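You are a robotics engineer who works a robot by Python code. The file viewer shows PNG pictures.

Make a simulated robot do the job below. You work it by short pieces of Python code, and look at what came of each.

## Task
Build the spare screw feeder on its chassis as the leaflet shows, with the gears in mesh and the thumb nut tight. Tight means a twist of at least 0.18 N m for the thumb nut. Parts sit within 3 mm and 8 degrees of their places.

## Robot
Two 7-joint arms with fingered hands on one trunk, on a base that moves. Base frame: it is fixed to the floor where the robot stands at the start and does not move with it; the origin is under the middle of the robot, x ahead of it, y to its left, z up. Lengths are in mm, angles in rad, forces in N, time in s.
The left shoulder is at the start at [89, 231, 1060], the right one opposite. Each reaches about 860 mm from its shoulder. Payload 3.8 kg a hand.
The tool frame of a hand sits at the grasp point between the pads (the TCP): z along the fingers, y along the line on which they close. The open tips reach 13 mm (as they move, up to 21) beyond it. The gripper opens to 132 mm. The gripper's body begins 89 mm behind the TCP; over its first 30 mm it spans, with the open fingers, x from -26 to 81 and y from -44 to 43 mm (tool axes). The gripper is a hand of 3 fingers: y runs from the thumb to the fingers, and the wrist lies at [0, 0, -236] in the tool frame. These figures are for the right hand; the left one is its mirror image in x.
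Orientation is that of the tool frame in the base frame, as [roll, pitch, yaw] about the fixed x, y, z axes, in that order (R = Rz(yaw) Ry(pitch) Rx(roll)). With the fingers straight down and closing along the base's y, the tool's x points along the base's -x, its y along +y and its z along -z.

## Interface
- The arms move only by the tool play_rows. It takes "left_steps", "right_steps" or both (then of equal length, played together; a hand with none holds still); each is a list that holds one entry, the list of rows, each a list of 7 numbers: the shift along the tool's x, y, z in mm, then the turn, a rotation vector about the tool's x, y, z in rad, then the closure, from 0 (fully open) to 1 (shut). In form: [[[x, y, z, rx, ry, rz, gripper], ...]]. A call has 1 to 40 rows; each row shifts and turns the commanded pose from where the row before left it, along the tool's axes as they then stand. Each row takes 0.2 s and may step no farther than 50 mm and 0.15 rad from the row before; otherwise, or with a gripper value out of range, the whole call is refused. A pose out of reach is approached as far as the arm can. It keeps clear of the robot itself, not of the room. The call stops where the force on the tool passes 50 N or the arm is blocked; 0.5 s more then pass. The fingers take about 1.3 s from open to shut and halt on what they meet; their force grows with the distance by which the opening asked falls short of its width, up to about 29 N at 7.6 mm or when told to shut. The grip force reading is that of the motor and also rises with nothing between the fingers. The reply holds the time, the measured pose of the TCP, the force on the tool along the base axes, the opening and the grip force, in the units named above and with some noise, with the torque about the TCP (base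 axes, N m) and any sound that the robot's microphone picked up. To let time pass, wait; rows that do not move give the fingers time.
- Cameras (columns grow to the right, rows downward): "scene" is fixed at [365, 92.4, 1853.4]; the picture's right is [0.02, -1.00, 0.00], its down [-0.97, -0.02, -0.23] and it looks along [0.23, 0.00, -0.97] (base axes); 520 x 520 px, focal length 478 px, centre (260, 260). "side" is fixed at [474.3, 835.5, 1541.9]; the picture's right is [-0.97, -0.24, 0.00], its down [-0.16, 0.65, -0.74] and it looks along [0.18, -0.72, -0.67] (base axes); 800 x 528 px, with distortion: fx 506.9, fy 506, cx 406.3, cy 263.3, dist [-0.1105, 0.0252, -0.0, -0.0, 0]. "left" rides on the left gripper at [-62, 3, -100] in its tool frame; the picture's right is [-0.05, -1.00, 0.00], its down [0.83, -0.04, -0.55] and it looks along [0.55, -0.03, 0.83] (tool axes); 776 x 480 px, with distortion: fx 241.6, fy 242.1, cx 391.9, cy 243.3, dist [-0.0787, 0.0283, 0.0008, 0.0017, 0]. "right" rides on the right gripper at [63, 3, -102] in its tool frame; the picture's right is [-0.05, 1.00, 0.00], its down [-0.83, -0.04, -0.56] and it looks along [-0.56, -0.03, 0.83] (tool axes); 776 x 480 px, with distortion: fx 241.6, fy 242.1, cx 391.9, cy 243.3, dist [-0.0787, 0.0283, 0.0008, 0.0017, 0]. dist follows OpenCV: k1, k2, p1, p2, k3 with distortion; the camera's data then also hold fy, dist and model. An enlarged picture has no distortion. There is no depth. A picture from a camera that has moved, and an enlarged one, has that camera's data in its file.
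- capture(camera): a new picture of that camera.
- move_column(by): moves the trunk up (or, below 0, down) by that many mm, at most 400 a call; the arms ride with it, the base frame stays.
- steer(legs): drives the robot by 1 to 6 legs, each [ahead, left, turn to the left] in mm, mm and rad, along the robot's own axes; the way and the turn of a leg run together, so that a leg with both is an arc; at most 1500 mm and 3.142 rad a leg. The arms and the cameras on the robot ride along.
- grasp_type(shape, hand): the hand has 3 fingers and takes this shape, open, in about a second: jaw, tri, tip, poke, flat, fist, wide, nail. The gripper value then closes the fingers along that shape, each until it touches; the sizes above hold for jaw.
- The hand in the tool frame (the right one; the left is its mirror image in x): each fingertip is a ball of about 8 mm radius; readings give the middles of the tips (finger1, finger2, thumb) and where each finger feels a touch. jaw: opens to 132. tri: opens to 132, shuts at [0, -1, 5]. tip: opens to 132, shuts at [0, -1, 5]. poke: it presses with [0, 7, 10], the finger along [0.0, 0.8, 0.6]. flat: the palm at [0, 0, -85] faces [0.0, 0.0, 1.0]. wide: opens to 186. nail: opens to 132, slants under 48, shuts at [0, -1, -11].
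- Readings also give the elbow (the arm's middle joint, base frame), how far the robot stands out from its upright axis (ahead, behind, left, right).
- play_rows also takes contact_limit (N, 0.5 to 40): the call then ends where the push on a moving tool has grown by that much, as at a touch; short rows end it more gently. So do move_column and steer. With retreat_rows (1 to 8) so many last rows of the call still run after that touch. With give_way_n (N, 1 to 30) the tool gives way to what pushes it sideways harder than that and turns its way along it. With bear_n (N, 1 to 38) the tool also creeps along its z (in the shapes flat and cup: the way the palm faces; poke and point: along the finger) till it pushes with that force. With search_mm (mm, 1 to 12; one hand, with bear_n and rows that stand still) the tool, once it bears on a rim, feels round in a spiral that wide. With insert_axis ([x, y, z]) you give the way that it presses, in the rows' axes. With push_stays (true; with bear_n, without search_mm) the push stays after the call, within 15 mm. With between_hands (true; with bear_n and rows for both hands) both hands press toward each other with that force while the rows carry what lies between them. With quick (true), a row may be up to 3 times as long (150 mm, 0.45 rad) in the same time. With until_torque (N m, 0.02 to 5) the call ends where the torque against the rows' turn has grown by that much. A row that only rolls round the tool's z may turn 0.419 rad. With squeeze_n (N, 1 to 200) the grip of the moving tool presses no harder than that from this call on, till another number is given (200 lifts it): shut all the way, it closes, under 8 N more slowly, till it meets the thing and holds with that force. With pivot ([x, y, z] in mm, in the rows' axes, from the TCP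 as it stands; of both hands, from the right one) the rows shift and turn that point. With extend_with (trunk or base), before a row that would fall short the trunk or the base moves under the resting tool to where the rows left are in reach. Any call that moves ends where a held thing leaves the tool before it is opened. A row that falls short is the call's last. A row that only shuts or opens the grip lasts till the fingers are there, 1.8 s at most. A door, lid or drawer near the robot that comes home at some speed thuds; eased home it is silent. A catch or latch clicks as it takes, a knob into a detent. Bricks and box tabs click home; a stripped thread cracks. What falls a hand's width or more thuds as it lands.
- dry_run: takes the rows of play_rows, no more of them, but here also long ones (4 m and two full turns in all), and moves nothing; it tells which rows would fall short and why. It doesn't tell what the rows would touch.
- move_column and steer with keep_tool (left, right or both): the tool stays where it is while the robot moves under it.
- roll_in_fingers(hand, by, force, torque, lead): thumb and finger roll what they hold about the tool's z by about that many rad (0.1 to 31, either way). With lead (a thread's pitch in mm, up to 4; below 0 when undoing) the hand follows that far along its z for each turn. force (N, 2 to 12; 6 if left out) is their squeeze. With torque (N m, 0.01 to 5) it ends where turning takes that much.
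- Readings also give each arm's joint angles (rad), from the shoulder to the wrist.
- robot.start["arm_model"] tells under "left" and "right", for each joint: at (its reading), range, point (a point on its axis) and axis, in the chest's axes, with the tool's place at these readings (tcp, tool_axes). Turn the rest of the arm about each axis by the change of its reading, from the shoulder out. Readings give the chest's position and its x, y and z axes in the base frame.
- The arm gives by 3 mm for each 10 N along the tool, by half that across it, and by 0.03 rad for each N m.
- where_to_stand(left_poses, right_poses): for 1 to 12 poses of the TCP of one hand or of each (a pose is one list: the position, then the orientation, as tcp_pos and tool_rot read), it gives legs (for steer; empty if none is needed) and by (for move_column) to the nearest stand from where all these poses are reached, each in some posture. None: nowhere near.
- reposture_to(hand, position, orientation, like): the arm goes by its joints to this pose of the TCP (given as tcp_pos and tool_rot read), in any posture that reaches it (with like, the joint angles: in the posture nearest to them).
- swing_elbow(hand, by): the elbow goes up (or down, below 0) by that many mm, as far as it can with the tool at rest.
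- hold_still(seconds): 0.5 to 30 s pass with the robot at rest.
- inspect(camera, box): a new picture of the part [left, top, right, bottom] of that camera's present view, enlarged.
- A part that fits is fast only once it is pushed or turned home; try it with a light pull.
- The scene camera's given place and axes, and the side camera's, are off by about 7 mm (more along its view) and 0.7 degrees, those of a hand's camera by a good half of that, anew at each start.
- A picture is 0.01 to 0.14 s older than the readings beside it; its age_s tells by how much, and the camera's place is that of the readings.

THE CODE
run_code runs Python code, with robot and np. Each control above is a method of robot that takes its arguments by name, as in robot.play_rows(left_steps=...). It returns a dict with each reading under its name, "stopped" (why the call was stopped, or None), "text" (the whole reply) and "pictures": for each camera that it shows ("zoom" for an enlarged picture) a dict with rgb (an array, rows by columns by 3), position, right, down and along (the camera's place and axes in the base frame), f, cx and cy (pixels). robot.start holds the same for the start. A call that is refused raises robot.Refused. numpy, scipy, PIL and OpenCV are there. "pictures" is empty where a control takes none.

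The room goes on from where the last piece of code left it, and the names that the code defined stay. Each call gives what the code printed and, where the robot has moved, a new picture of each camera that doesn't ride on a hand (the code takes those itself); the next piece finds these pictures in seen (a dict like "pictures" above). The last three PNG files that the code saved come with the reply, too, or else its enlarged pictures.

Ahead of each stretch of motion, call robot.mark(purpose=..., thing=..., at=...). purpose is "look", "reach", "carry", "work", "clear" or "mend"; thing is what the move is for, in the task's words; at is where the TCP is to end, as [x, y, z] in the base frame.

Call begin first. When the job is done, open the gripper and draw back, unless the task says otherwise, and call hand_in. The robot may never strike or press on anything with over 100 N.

Request:
begin()

```text
The code runs in /workdir/runs/start0.
clock: 0.0
left_tcp_pos: [428.7, 271.5, 1146.6]
left_tool_rot: [3.141, 0.0, -3.137]
left_force: [-0.4, 0.1, -0.5]
left_ft_torque: [0.0, -0.01, 0.04]
left_grip_width: 131.8
left_grasp_force: 0.1
left_shape: jaw
left_fingertips: [[-12.0, 74.1, 5.3], [12.6, 74.3, 5.1], [-0.4, -76.2, 3.7]]
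left_joint angles: [2.902, 1.443, -1.663, 1.623, -0.93, 2.011, -0.709]
left_elbow: [237.5, 451.6, 1240.6]
right_tcp_pos: [280.8, -117.4, 1147.1]
right_tool_rot: [3.141, 0.001, 3.139]
right_force: [0.3, -0.5, 0.5]
right_ft_torque: [-0.03, 0.02, 0.0]
right_grip_width: 131.8
right_grasp_force: 0.1
right_shape: jaw
right_fingertips: [[11.5, 74.0, 5.2], [-12.7, 74.0, 5.1], [0.3, -75.1, 4.5]]
right_joint angles: [2.602, 1.107, -0.867, 1.96, 2.48, -2.011, 0.225]
right_elbow: [319.0, -374.1, 1233.5]
trunk travel left (down, up): [-339.0, 142.0]
robot x, y, heading: [-2.2, 1.0, -0.004]
stands out: [516.0, 280.0, 526.0, 448.0]
chest position: [49.4, -0.4, 1039.1]
chest axes: [[0.8667, 0.0, -0.4987], [0.0, 1.0, 0.0], [0.4987, 0.0, 0.8667]]
at 0 s; pictures: scene, side
```

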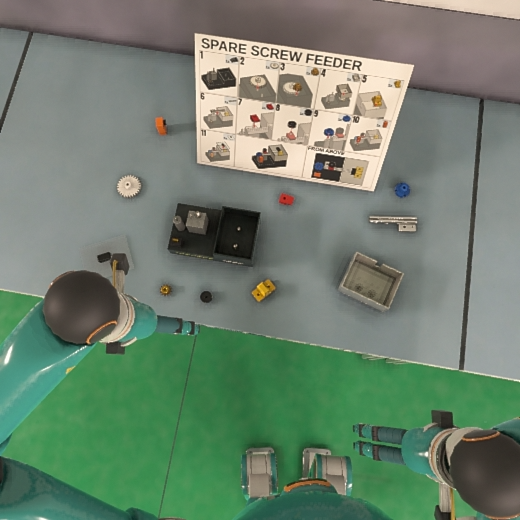

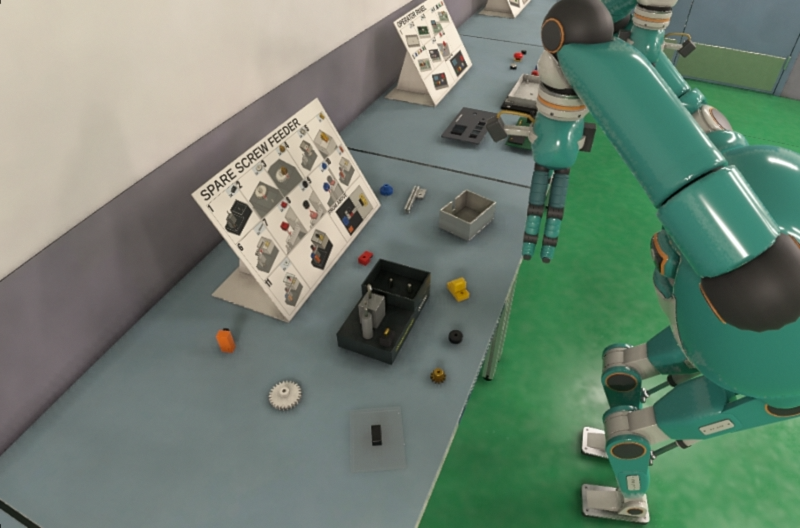

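```python
from PIL import Image
import cv2
print(robot.start.keys())
print(robot.start['text'])
def save(p,name):
    Image.fromarray(p['rgb']).save(name)
r=robot.inspect(camera='scene',box=[185,25,420,200])
print(r['text']); print({k:v for k,v in r['pictures']['zoom'].items() if k!='rgb'}); print(r['pictures']['zoom']['rgb'].shape)
save(r['pictures']['zoom'],'a.png')
```

```text
dict_keys(['stopped', 'text', 'clock', 'left_tcp_pos', 'left_tool_rot', 'left_force', 'left_ft_torque', 'left_grip_width', 'left_grasp_force', 'left_shape', 'left_fingertips', 'left_joint angles', 'left_elbow', 'right_tcp_pos', 'right_tool_rot', 'right_force', 'right_ft_torque', 'right_grip_width', 'right_grasp_force', 'right_shape', 'right_fingertips', 'right_joint angles', 'right_elbow', 'trunk travel left (down, up)', 'robot x, y, heading', 'stands out', 'chest position', 'chest axes', 'pictures', 'arm_model'])
clock: 0.0
left_tcp_pos: [428.7, 271.5, 1146.6]
left_tool_rot: [3.141, 0.0, -3.137]
left_force: [-0.4, 0.1, -0.5]
left_ft_torque: [0.0, -0.01, 0.04]
left_grip_width: 131.8
left_grasp_force: 0.1
left_shape: jaw
left_fingertips: [[-12.0, 74.1, 5.3], [12.6, 74.3, 5.1], [-0.4, -76.2, 3.7]]
left_joint angles: [2.902, 1.443, -1.663, 1.623, -0.93, 2.011, -0.709]
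left_elbow: [237.5, 451.6, 1240.6]
right_tcp_pos: [280.8, -117.4, 1147.1]
right_tool_rot: [3.141, 0.001, 3.139]
right_force: [0.3, -0.5, 0.5]
right_ft_torque: [-0.03, 0.02, 0.0]
right_grip_width: 131.8
right_grasp_force: 0.1
right_shape: jaw
right_fingertips: [[11.5, 74.0, 5.2], [-12.7, 74.0, 5.1], [0.3, -75.1, 4.5]]
right_joint angles: [2.602, 1.107, -0.867, 1.96, 2.48, -2.011, 0.225]
right_elbow: [319.0, -374.1, 1233.5]
trunk travel left (down, up): [-339.0, 142.0]
robot x, y, heading: [-2.2, 1.0, -0.004]
stands out: [516.0, 280.0, 526.0, 448.0]
chest position: [49.4, -0.4, 1039.1]
chest axes: [[0.8667, 0.0, -0.4987], [0.0, 1.0, 0.0], [0.4987, 0.0, 0.8667]]
2.21 times; it has an f, cx and cy of its own
{'position': array([ 365. ,   92.4, 1853.4]), 'right': array([ 0.0161, -0.9999,  0.    ]), 'down': array([-0.9723, -0.0157, -0.2331]), 'along': array([ 0.233 ,  0.0038, -0.9725]), 'f': 1058.8, 'cx': 166.0, 'cy': 575.3, 'age_s': 0.081}
(520, 520, 3)
at 0 s; pictures: a.png
```

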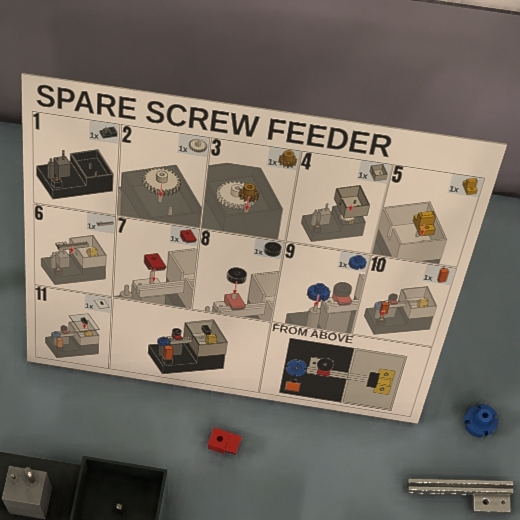

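```python
def zoom(cam,box,name=None):
    r=robot.inspect(camera=cam,box=[float(b) for b in box])
    p=r['pictures']['zoom']
    if name: save(p,name)
    return p
zoom('scene',[195,45,282,132],'a.png')
zoom('scene',[270,55,357,142],'b.png')
zoom('scene',[325,65,412,152],'c.png')
```

```text
at 0 s; pictures: a.png, b.png, c.png
```

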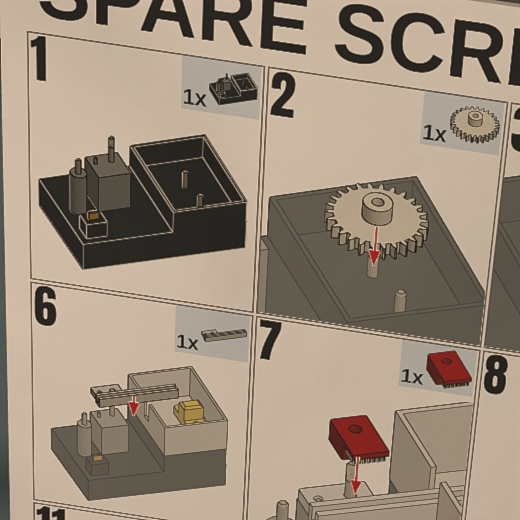

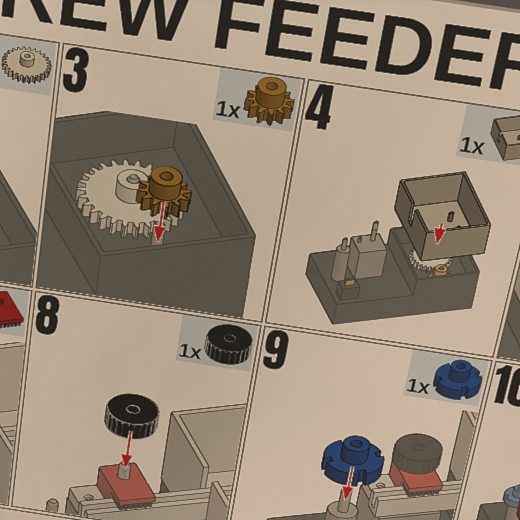

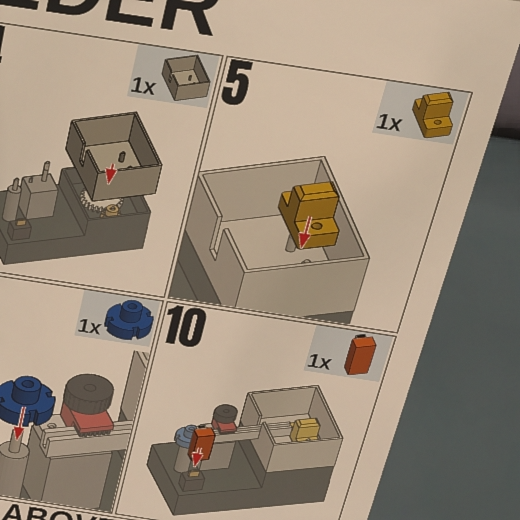

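```python
zoom('scene',[195,95,282,182],'a.png')
zoom('scene',[235,100,322,187],'b.png')
zoom('scene',[300,110,387,197],'c.png')
```

```text
at 0 s; pictures: a.png, b.png, c.png
```

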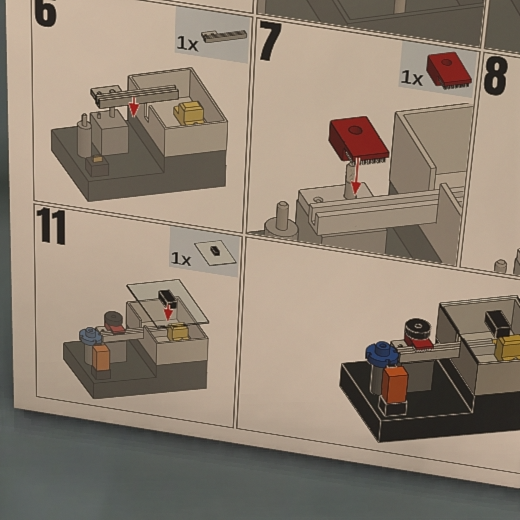

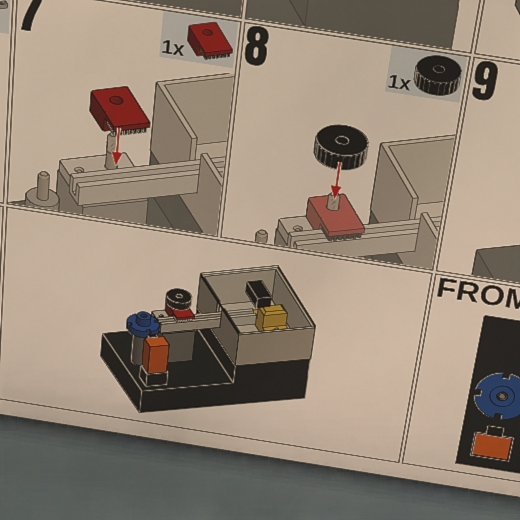

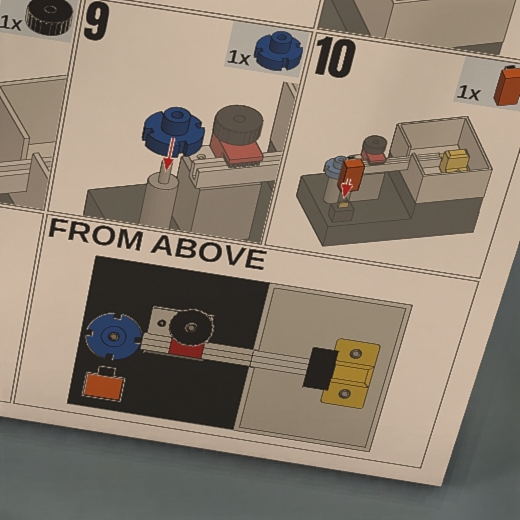

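```python
zoom('scene',[160,180,270,290],'a.png')
zoom('scene',[335,165,425,255],'b.png')
zoom('scene',[330,240,417,327],'c.png')
```

```text
at 0 s; pictures: a.png, b.png, c.png
```

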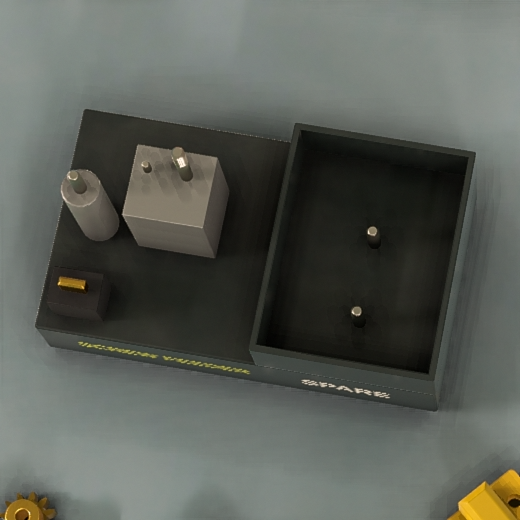

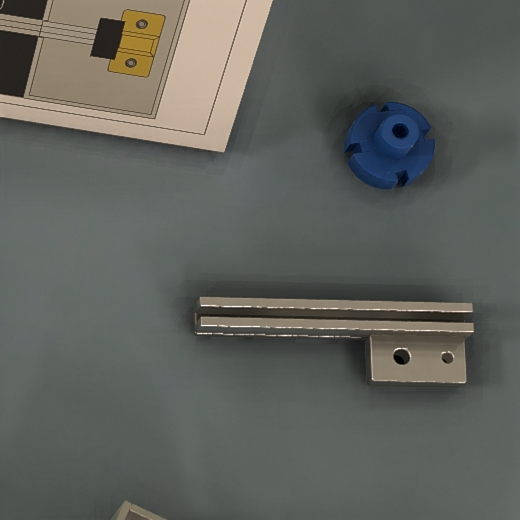

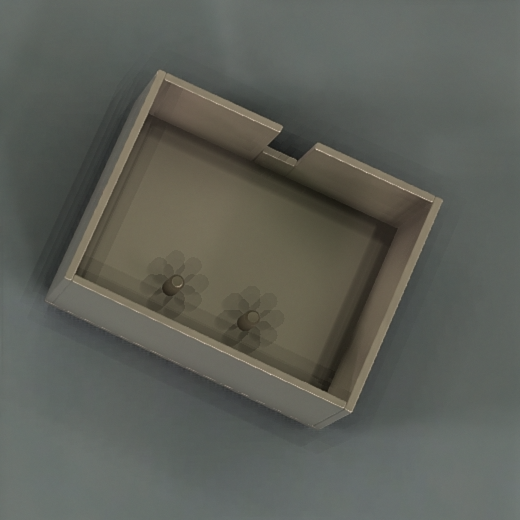

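```python
zoom('scene',[100,110,190,200],'a.png')
zoom('scene',[145,250,232,337],'b.png')
zoom('scene',[225,185,345,305],'c.png')
```

```text
at 0 s; pictures: a.png, b.png, c.png
```

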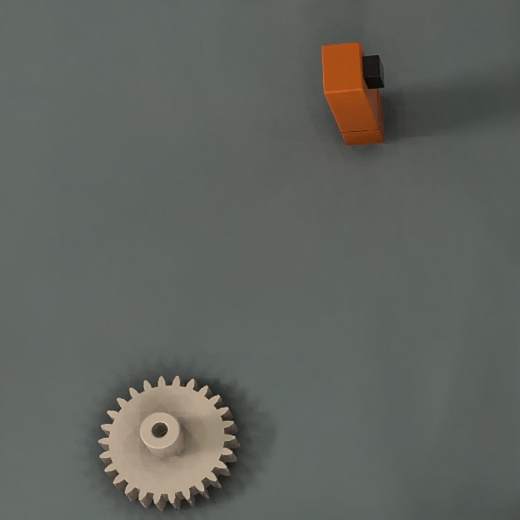

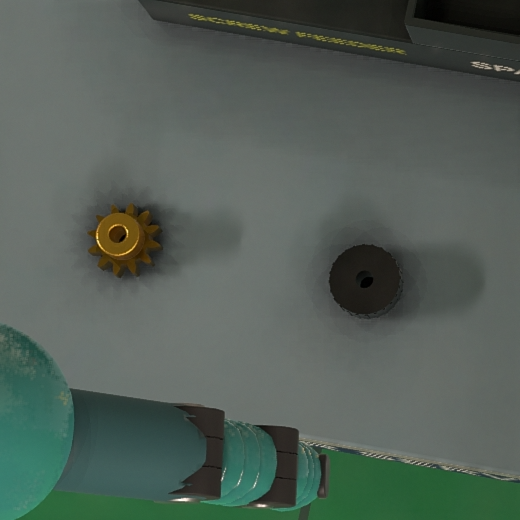

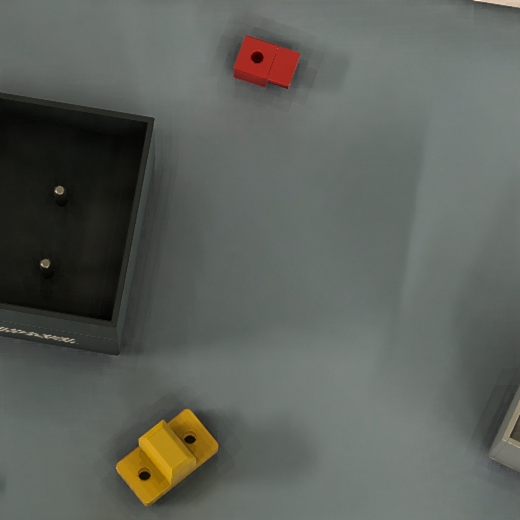

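```python
zoom('side',[320,250,490,365],'a.png')
zoom('side',[350,165,510,270],'b.png')
zoom('side',[200,315,460,485],'c.png')
```

```text
at 0 s; pictures: a.png, b.png, c.png
```

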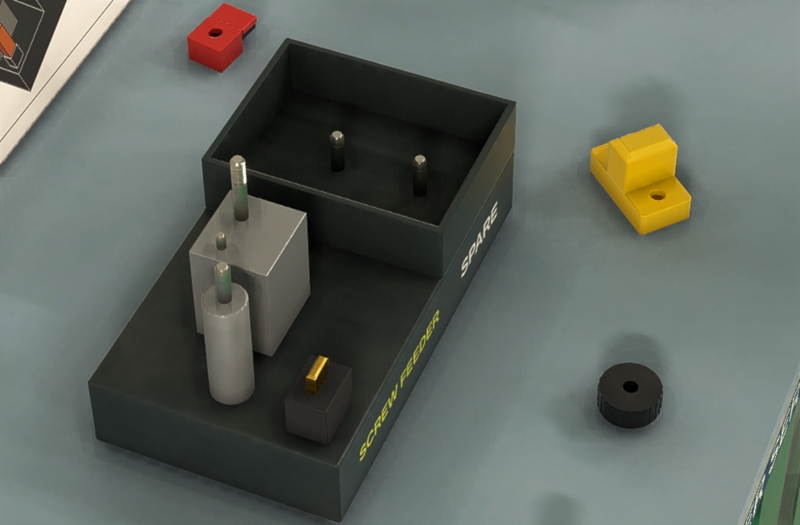

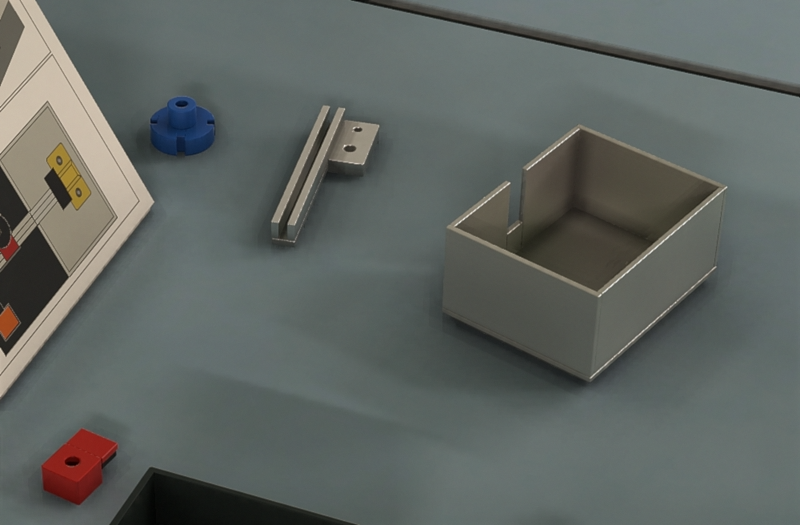

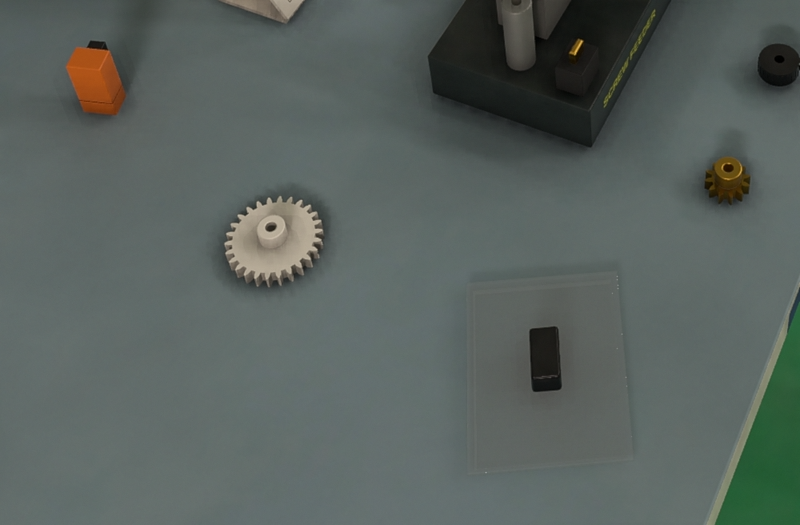

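```python
rl=robot.capture(camera='left'); rr=robot.capture(camera='right')
print(rl['text']); 
print({k:v for k,v in rl['pictures']['left'].items() if k!='rgb'})
print({k:v for k,v in rr['pictures']['right'].items() if k!='rgb'})
for c in robot.start['pictures']: print(c,{k:v for k,v in robot.start['pictures'][c].items() if k!='rgb'})
save(rl['pictures']['left'],'a.png'); save(rr['pictures']['right'],'b.png')
print(robot.start['arm_model'])
```

```text
taken
{'position': array([ 489.7,  273.5, 1245.9]), 'right': array([ 0.0533, -0.9986,  0.0019]), 'down': array([-0.8303, -0.0433,  0.5557]), 'along': array([-0.5548, -0.0312, -0.8314]), 'f': 241.6, 'cx': 391.9, 'cy': 243.3, 'fy': 242.1, 'dist': array([-0.0787,  0.0283,  0.0008,  0.0017,  0.    ]), 'model': 'radial', 'age_s': 0.04}
{'position': array([ 218.6, -115.4, 1249.6]), 'right': array([0.0529, 0.9986, 0.0019]), 'down': array([ 0.8308, -0.045 ,  0.5549]), 'along': array([ 0.5542, -0.0278, -0.832 ]), 'f': 241.6, 'cx': 391.9, 'cy': 243.3, 'fy': 242.1, 'dist': array([-0.0787,  0.0283,  0.0008,  0.0017,  0.    ]), 'model': 'radial', 'age_s': 0.025}
scene {'position': array([ 365. ,   92.4, 1853.4]), 'right': array([ 0.0161, -0.9999,  0.    ]), 'down': array([-0.9723, -0.0157, -0.2331]), 'along': array([ 0.233 ,  0.0038, -0.9725]), 'f': 478.5, 'cx': 260.0, 'cy': 260.0, 'age_s': 0.081}
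right {'position': array([ 218.6, -115.4, 1249.6]), 'right': array([0.0529, 0.9986, 0.0019]), 'down': array([ 0.8308, -0.045 ,  0.5549]), 'along': array([ 0.5542, -0.0278, -0.832 ]), 'f': 241.6, 'cx': 391.9, 'cy': 243.3, 'fy': 242.1, 'dist': array([-0.0787,  0.0283,  0.0008,  0.0017,  0.    ]), 'model': 'radial', 'age_s': 0.025}
left {'position': array([ 489.7,  273.5, 1245.9]), 'right': array([ 0.0533, -0.9986,  0.0019]), 'down': array([-0.8303, -0.0433,  0.5557]), 'along': array([-0.5548, -0.0312, -0.8314]), 'f': 241.6, 'cx': 391.9, 'cy': 243.3, 'fy': 242.1, 'dist': array([-0.0787,  0.0283,  0.0008,  0.0017,  0.    ]), 'model': 'radial', 'age_s': 0.04}
side {'position': array([ 474.3,  835.5, 1541.9]), 'right': array([-0.9707, -0.2402,  0.    ]), 'down': array([-0.1606,  0.649 , -0.7437]), 'along': array([ 0.1786, -0.7219, -0.6685]), 'f': 506.9, 'cx': 406.3, 'cy': 263.3, 'fy': 506.0, 'dist': array([-0.1105,  0.0252, -0.    , -0.    ,  0.    ]), 'model': 'radial', 'age_s': 0.067}
{'left': {'at': [2.90161, 1.44356, -1.66278, 1.62263, -0.93096, 2.00992, -0.70913], 'range': [[-1.15192, 2.96706], [-0.40143, 2.56563], [-2.56563, 2.56563], [0.03491, 2.51327], [-2.86234, 2.86234], [-2.00713, 2.00713], [-3.00197, 3.00197]], 'point': [[20.0, 173.9, 0.0], [24.8, 231.0, 38.4], [34.4, 303.6, 101.6], [65.6, 453.8, 269.7], [97.5, 409.7, 353.3], [158.0, 270.9, 487.6], [185.4, 270.9, 439.9]], 'axis': [[0.0, -0.9553, -0.2955], [-0.9713, -0.0702, 0.227], [-0.0985, -0.7506, -0.6534], [0.9474, 0.1303, -0.2924], [-0.2991, 0.6858, -0.6635], [0.6571, 0.6522, 0.3779], [-0.4991, 0.0008, 0.8666]], 'slides': [False, False, False, False, False, False, False], 'tcp': [275.9, 270.8, 282.8], 'tool_axes': [[-0.8666, -0.0013, -0.4991], [-0.0008, 1.0, -0.0013], [0.4991, -0.0008, -0.8666]]}, 'right': {'at':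 [2.60159, 1.10567, -0.86795, 1.96053, 2.48064, -2.00992, 0.22445], 'range': [[-1.15192, 2.96706], [-0.40143, 2.56563], [-2.56563, 2.56563], [0.03491, 2.51327], [-2.86234, 2.86234], [-2.00713, 2.00713], [-3.00197, 3.00197]], 'point': [[20.0, -173.9, 0.0], [30.5, -231.7, 36.2], [64.9, -281.4, 111.7], [137.3, -375.3, 306.0], [107.2, -297.0, 359.9], [29.0, -118.5, 414.5], [56.5, -118.4, 366.9]], 'axis': [[0.0, -0.9553, 0.2955], [0.8577, -0.1519, -0.4912], [0.3561, -0.5135, 0.7807], [-0.8942, -0.4299, 0.1251], [-0.3863, 0.882, 0.2697], [0.8448, 0.221, 0.4873], [0.4993, 0.0016, -0.8664]], 'slides': [False, False, False, False, False, False, False], 'tcp': [147.0, -118.2, 209.7], 'tool_axes': [[-0.8664, 0.0017, -0.4993], [0.0006, 1.0, 0.0022], [0.4993, 0.0016, -0.8664]]}}
at 0 s; pictures: a.png, b.png
```

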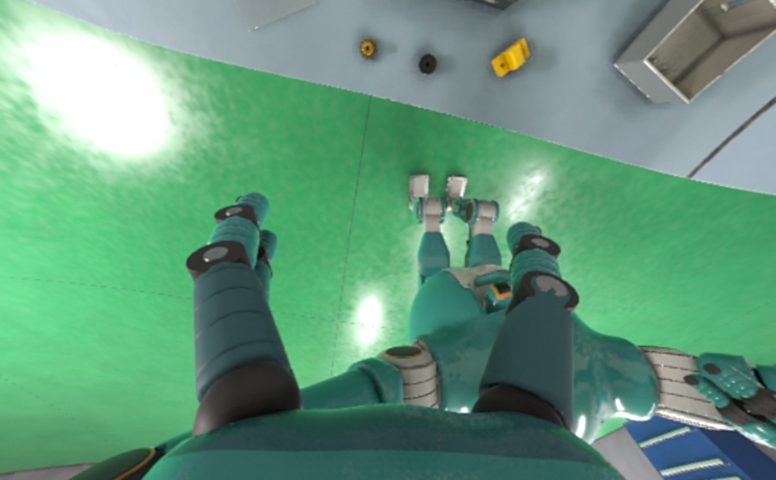

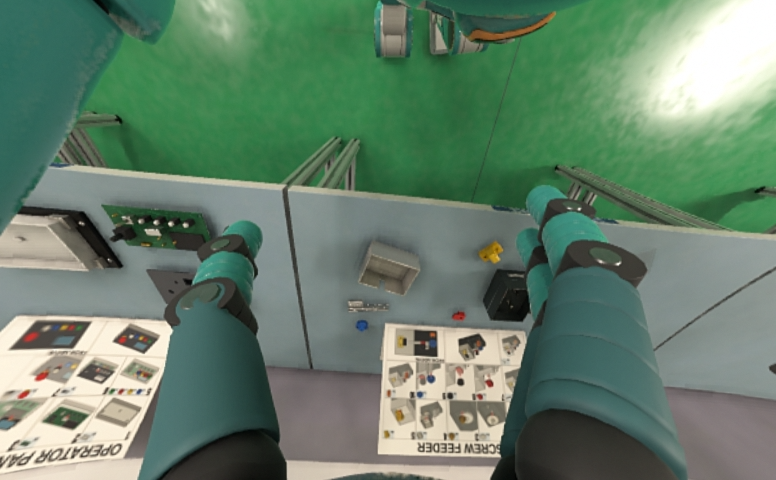

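```python
lib = r'''
import numpy as np, cv2
from PIL import Image, ImageDraw
from scipy.spatial.transform import Rotation as Rot
from scipy.optimize import least_squares
np.set_printoptions(precision=2,suppress=True,linewidth=150)
def camR(p):
    R=np.array([p['right'],p['down'],p['along']],float).T
    U,S,V=np.linalg.svd(R); return U@V
def Kd(p):
    K=np.array([[p['f'],0,p['cx']],[0,p.get('fy',p['f']),p['cy']],[0,0,1.]])
    d=np.array(p['dist'],float) if 'dist' in p else np.zeros(5)
    return K,d
def nrm(p,u,v):
    K,d=Kd(p)
    x=cv2.undistortPointsIter(np.array([[[u,v]]],float),K,d,None,None,(3,100,1e-10))[0,0]
    return np.array([x[0],x[1],1.])
def ray(p,u,v):
    r=camR(p)@nrm(p,u,v); return np.array(p['position'],float), r/np.linalg.norm(r)
def proj(p,P):
    P=np.atleast_2d(np.array(P,float)); K,d=Kd(p)
    X=(P-np.array(p['position']))@camR(p)
    uv=cv2.projectPoints(X.reshape(-1,1,3),np.zeros(3),np.zeros(3),K,d)[0][:,0]
    return uv[0] if len(uv)==1 else uv
def onz(p,u,v,z):
    o,r=ray(p,u,v); return o+r*(z-o[2])/r[2]
def tri(obs):
    A=np.zeros((3,3));b=np.zeros(3);L=[]
    for p,u,v in obs:
        o,r=ray(p,u,v); M=np.eye(3)-np.outer(r,r); A+=M; b+=M@o; L.append((o,M))
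    X=np.linalg.solve(A,b)
    return X,[float(np.round(np.linalg.norm(M@(X-o)),2)) for o,M in L]
def crop(p,box,name,s=4,step=10,gamma=1.0,pts=None,grid=True):
    l,t,r,b=[int(x) for x in box]
    a=p['rgb'] if isinstance(p,dict) else p
    a=(255*(a/255.)**gamma).astype(np.uint8)
    im=Image.fromarray(a).crop((l,t,r,b)).resize((int((r-l)*s),int((b-t)*s)),Image.BICUBIC)
    d=ImageDraw.Draw(im)
    if grid:
        for x in range(-(-l//step)*step,r,step):
            d.line([((x-l)*s,0),((x-l)*s,6)],fill=(255,255,0)); d.text(((x-l)*s+2,6),str(x),fill=(255,255,0))
            for y in range(-(-t//step)*step,b,step):
                d.point([((x-l)*s,(y-t)*s),((x-l)*s+1,(y-t)*s),((x-l)*s,(y-t)*s+1),((x-l)*s-1,(y-t)*s),((x-l)*s,(y-t)*s-1)],fill=(0,255,255))
        for y in range(-(-t//step)*step,b,step):
            d.line([(0,(y-t)*s),(6,(y-t)*s)],fill=(255,255,0)); d.text((8,(y-t)*s-5),str(y),fill=(255,255,0))
    if pts is not None:
        for q in np.atleast_2d(pts):
            x=(q[0]-l)*s;y=(q[1]-t)*s
            d.line([(x-4,y),(x+4,y)],fill=(255,0,255)); d.line([(x,y-4),(x,y+4)],fill=(255,0,255))
    if name: im.save(name)
    return im
'''
open('lib.py','w').write(lib); exec(lib)
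pa=zoom('scene',[305,140,375,192]); crop(pa,[0,0,520,520],'a.png',s=2,grid=False)
pb=zoom('scene',[240,100,290,150]); crop(pb,[0,0,520,520],'b.png',s=1.6,grid=False)
pc=zoom('scene',[245,130,300,180]); crop(pc,[0,0,520,520],'c.png',s=1.6,grid=False)
print(pa['rgb'].shape,pa['f'])
```

```text
(520, 520, 3) 3554.6
at 0 s; pictures: a.png, b.png, c.png
```

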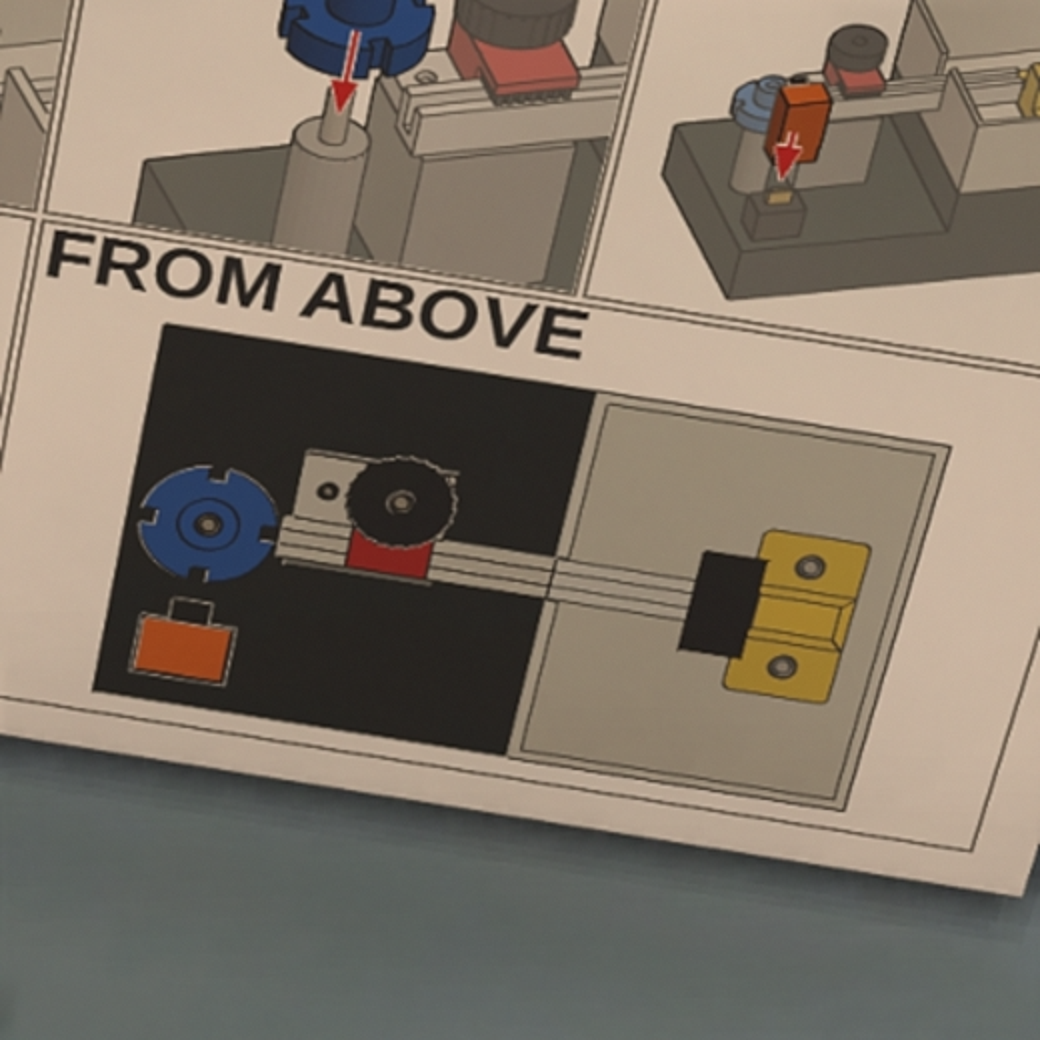

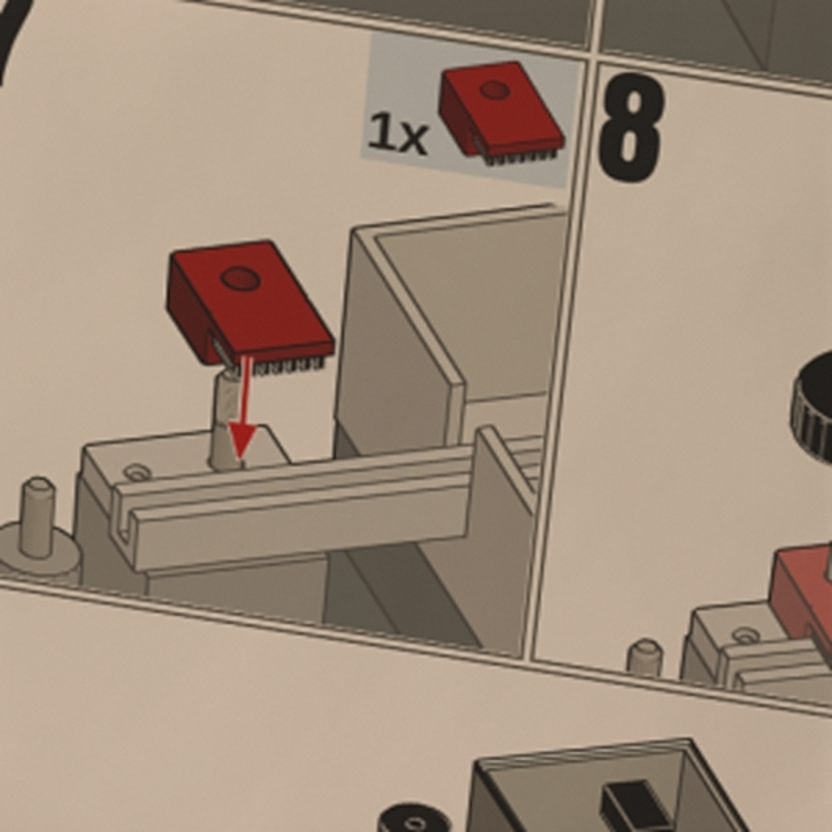

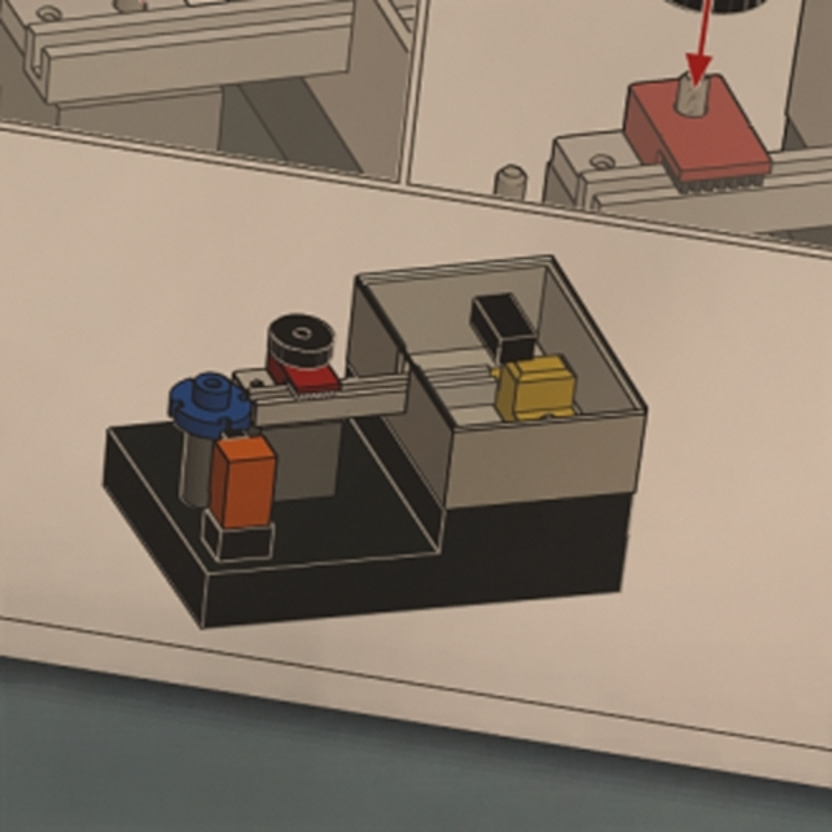

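```python
pa=zoom('scene',[355,72,407,124]); crop(pa,[0,0,520,520],'a.png',s=1.6,grid=False)
pb=zoom('scene',[235,55,320,110]); crop(pb,[0,80,520,440],'b.png',s=2,grid=False)
pc=zoom('scene',[195,90,250,170]); crop(pc,[60,0,460,520],'c.png',s=2,grid=False)
```

```text
at 0 s; pictures: a.png, b.png, c.png
```

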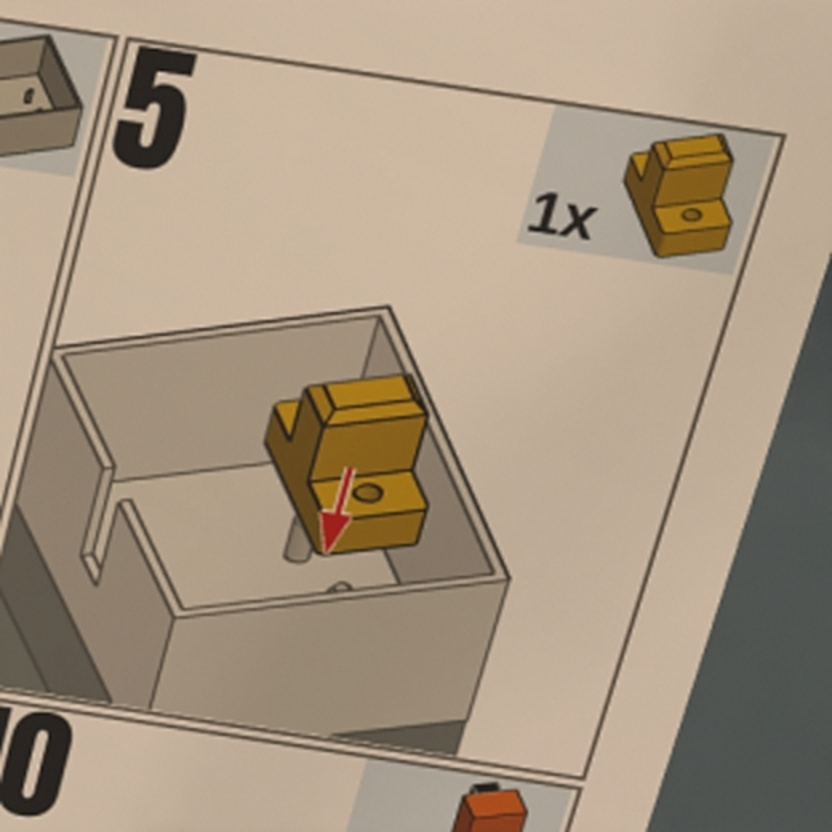

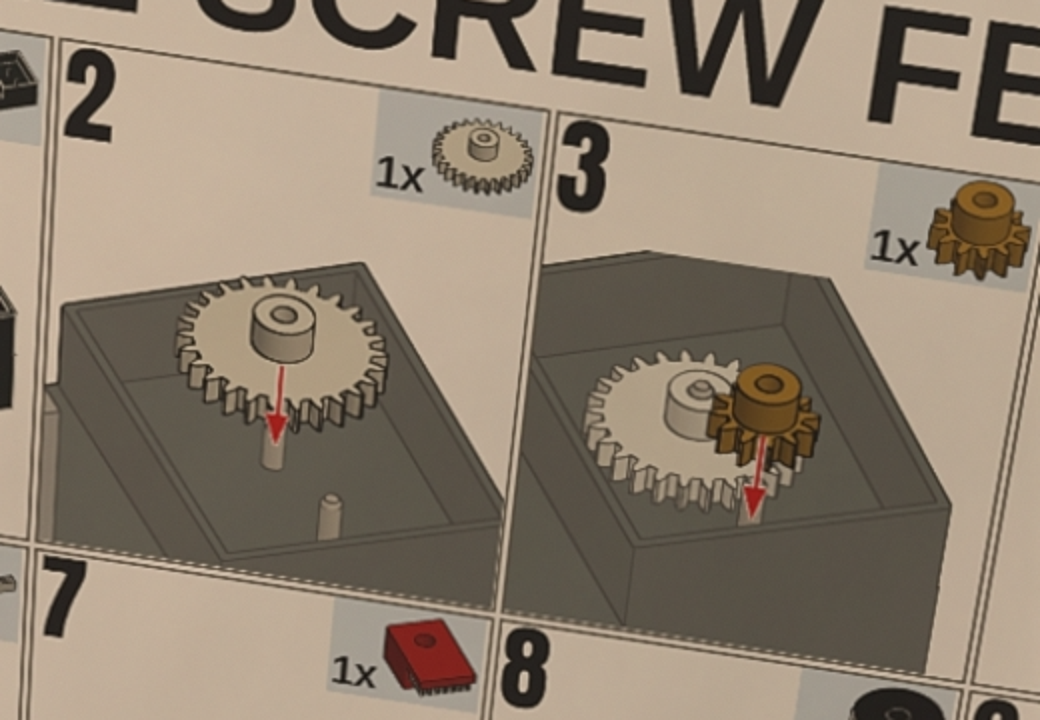

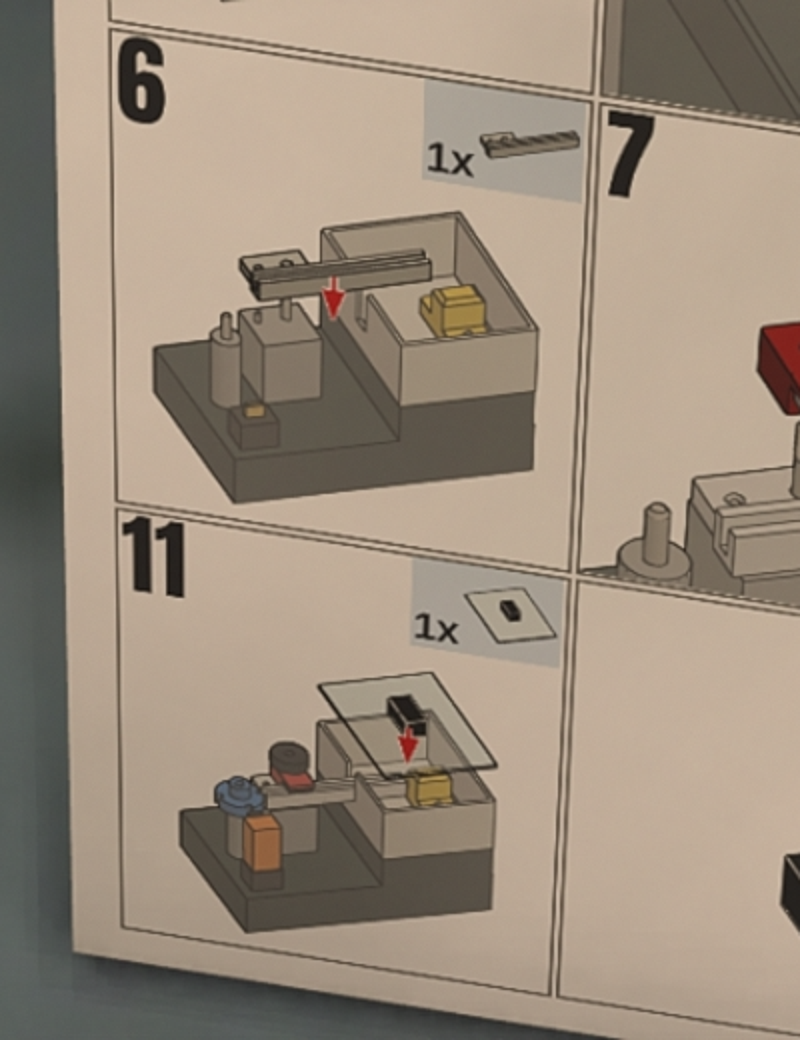

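```python
pa=zoom('side',[430,265,490,315],'a.png')
pb=zoom('side',[345,240,390,275],'b.png')
pc=zoom('side',[200,320,255,360],'c.png')
```

```text
at 0 s; pictures: a.png, b.png, c.png
```

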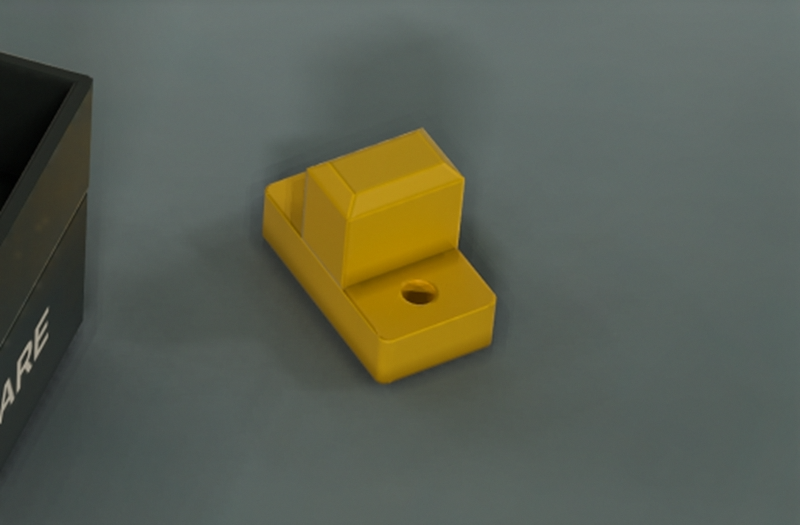

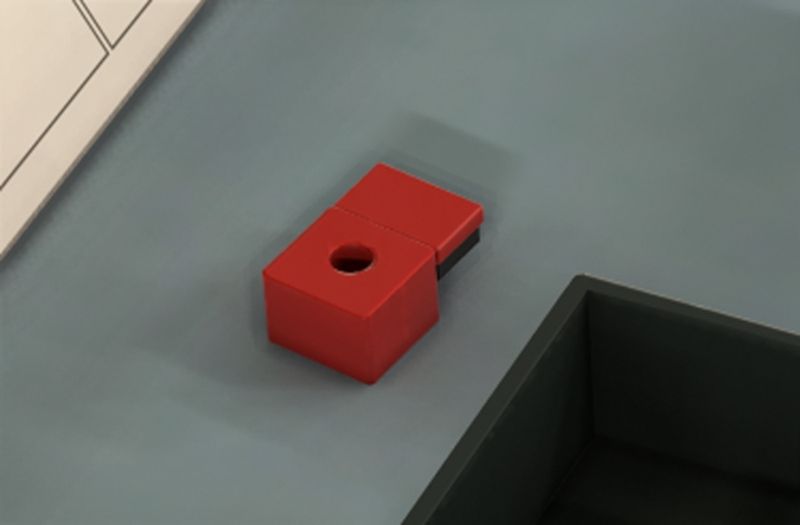

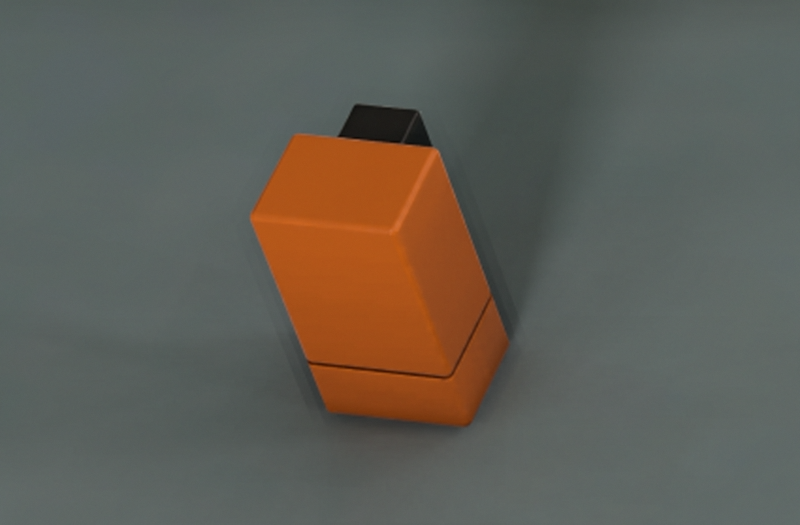

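```python
Z={}
Z['ch_s']=zoom('scene',[163,182,263,282]); Z['ch_d']=zoom('side',[325,252,445,367])
crop(Z['ch_s'],[0,80,520,460],'a.png',s=2.4,step=20,gamma=0.65)
print(Z['ch_d']['rgb'].shape)
crop(Z['ch_d'],[130,0,680,525],'b.png',s=2,step=20,gamma=0.65)
```

```text
(525, 800, 3)
at 0 s; pictures: a.png, b.png
```

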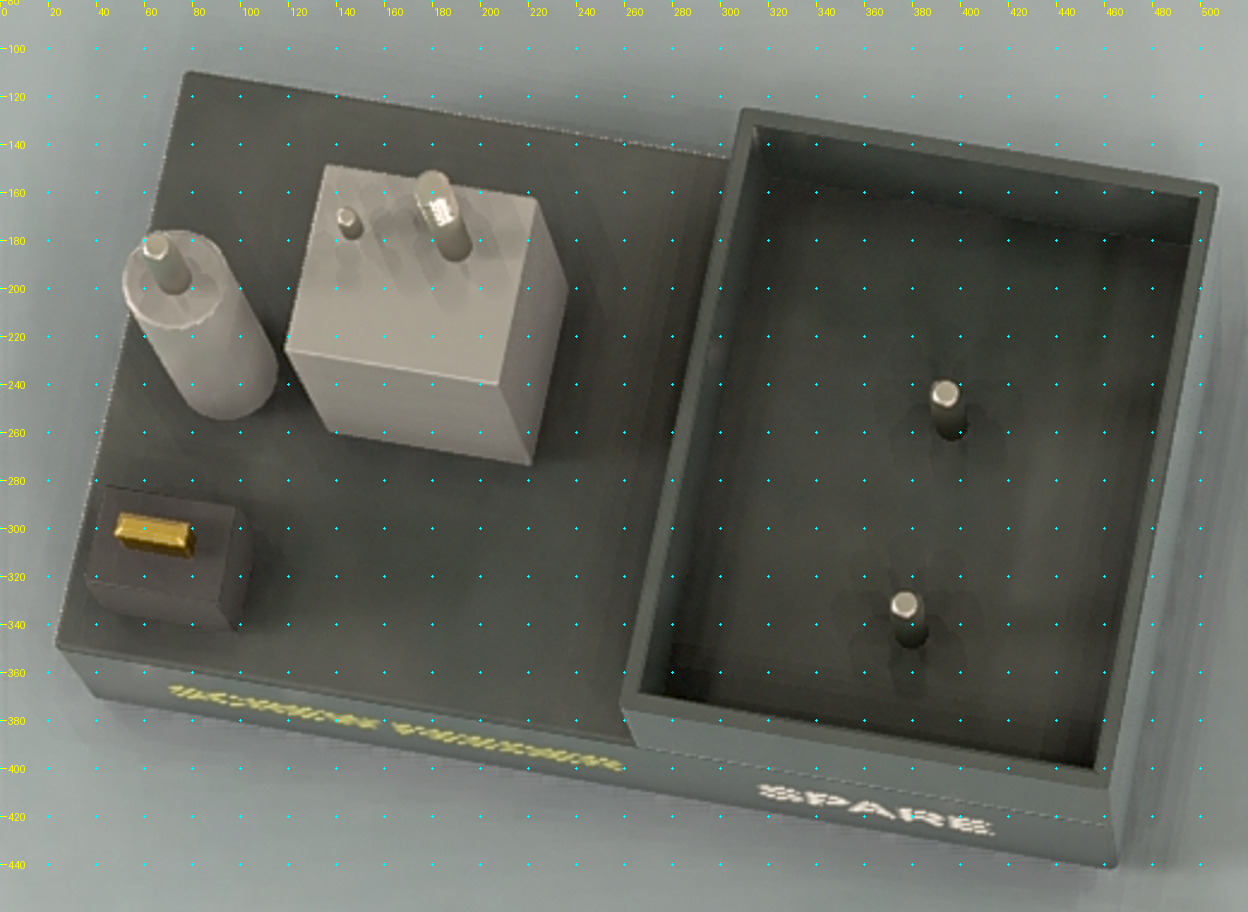

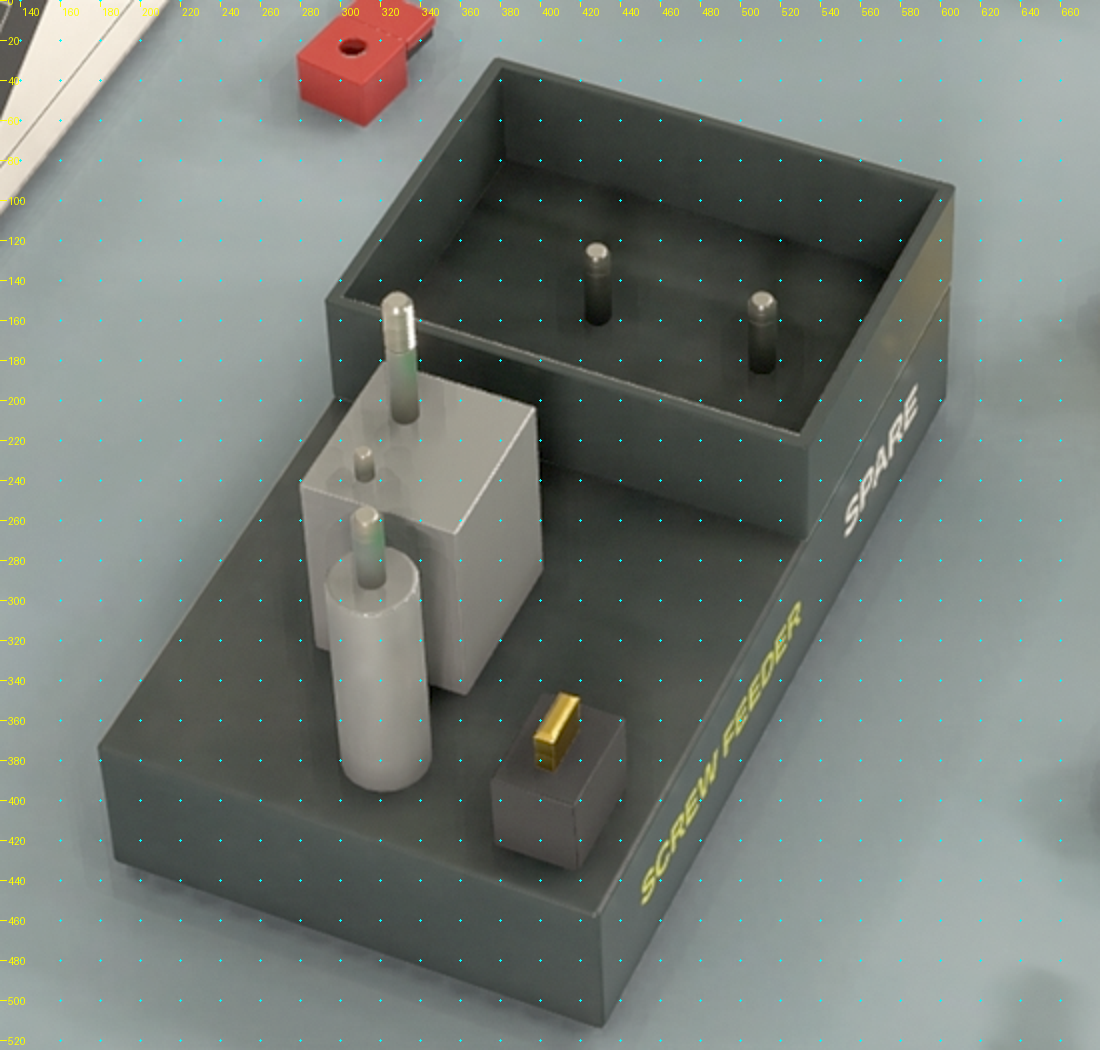

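```python
OBS={}  # name -> list of (pic,u,v)
def add(name,pic,X,Y,box,s):
    OBS.setdefault(name,[]).append((pic,box[0]+X/s,box[1]+Y/s))
A=dict(bt_bl=(186,71),bt_fl=(56,646),bb_fl=(98,698),bb_fr=(1116,868),w_bl=(742,108),w_br=(1218,185),w_fr=(1109,788),w_fl=(621,707),pinB=(945,393),pinS=(904,604),stud=(432,184),dowel=(346,216),post=(156,245),k_bl=(326,165),k_fl=(286,349),k_fr=(498,384),tab=(153,527),k_fr0=(532,465))
B=dict(bt_bl=(99,746),bt_fl=(598,913),bb_fl=(602,1027),bb_fr=(946,398),w_bl=(326,299),w_br=(496,58),w_fr=(955,186),w_fl=(806,446),pinB=(597,251),pinS=(762,300),stud=(397,301),dowel=(364,454),post=(366,515),k_bl=(301,485),k_fl=(456,532),k_fr=(536,408),tab=(556,715),k_fr0=(543,571))
for k in A:
    add(k,Z['ch_s'],*A[k],(0,80),2.4); add(k,Z['ch_d'],*B[k],(130,0),2)
    print(k,*tri(OBS[k]))
Z['r_s']=zoom('scene',[330,175,430,315]); Z['r_d']=zoom('side',[372,172,502,247])
crop(Z['r_s'],[60,0,460,520],'a.png',s=2.2,step=20,gamma=0.7)
crop(Z['r_d'],[0,40,800,480],'b.png',s=1.6,step=20,gamma=0.7)
```

```text
bt_bl [741.19 284.6  829.04] [1.03, 1.03]
bt_fl [632.73 301.42 829.62] [0.98, 0.98]
bb_fl [632.8  300.72 792.32] [1.05, 1.05]
bb_fr [602.91 113.44 793.37] [0.35, 0.35]
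w_bl [724.63 180.65 859.78] [1.02, 1.02]
w_br [711.65  96.69 859.05] [0.73, 0.73]
w_fr [602.55 113.59 859.4 ] [0.77, 0.77]
w_fl [615.86 197.67 859.33] [1.1, 1.1]
pinB [675.32 143.97 851.22] [0.85, 0.85]
pinS [636.91 150.07 851.17] [0.86, 0.86]
stud [691.96 227.17 911.14] [1.07, 1.07]
dowel [694.68 245.22 885.54] [0.93, 0.93]
post [684.06 274.39 901.01] [1.18, 1.18]
k_bl [706.36 250.22 878.72] [1.11, 1.11]
k_fl [672.94 255.28 879.14] [1.06, 1.06]
k_fr [667.13 218.81 879.02] [0.88, 0.88]
tab [646.39 279.79 859.86] [0.99, 0.99]
k_fr0 [667.23 218.42 830.03] [0.84, 0.84]
at 0 s; pictures: a.png, b.png
```

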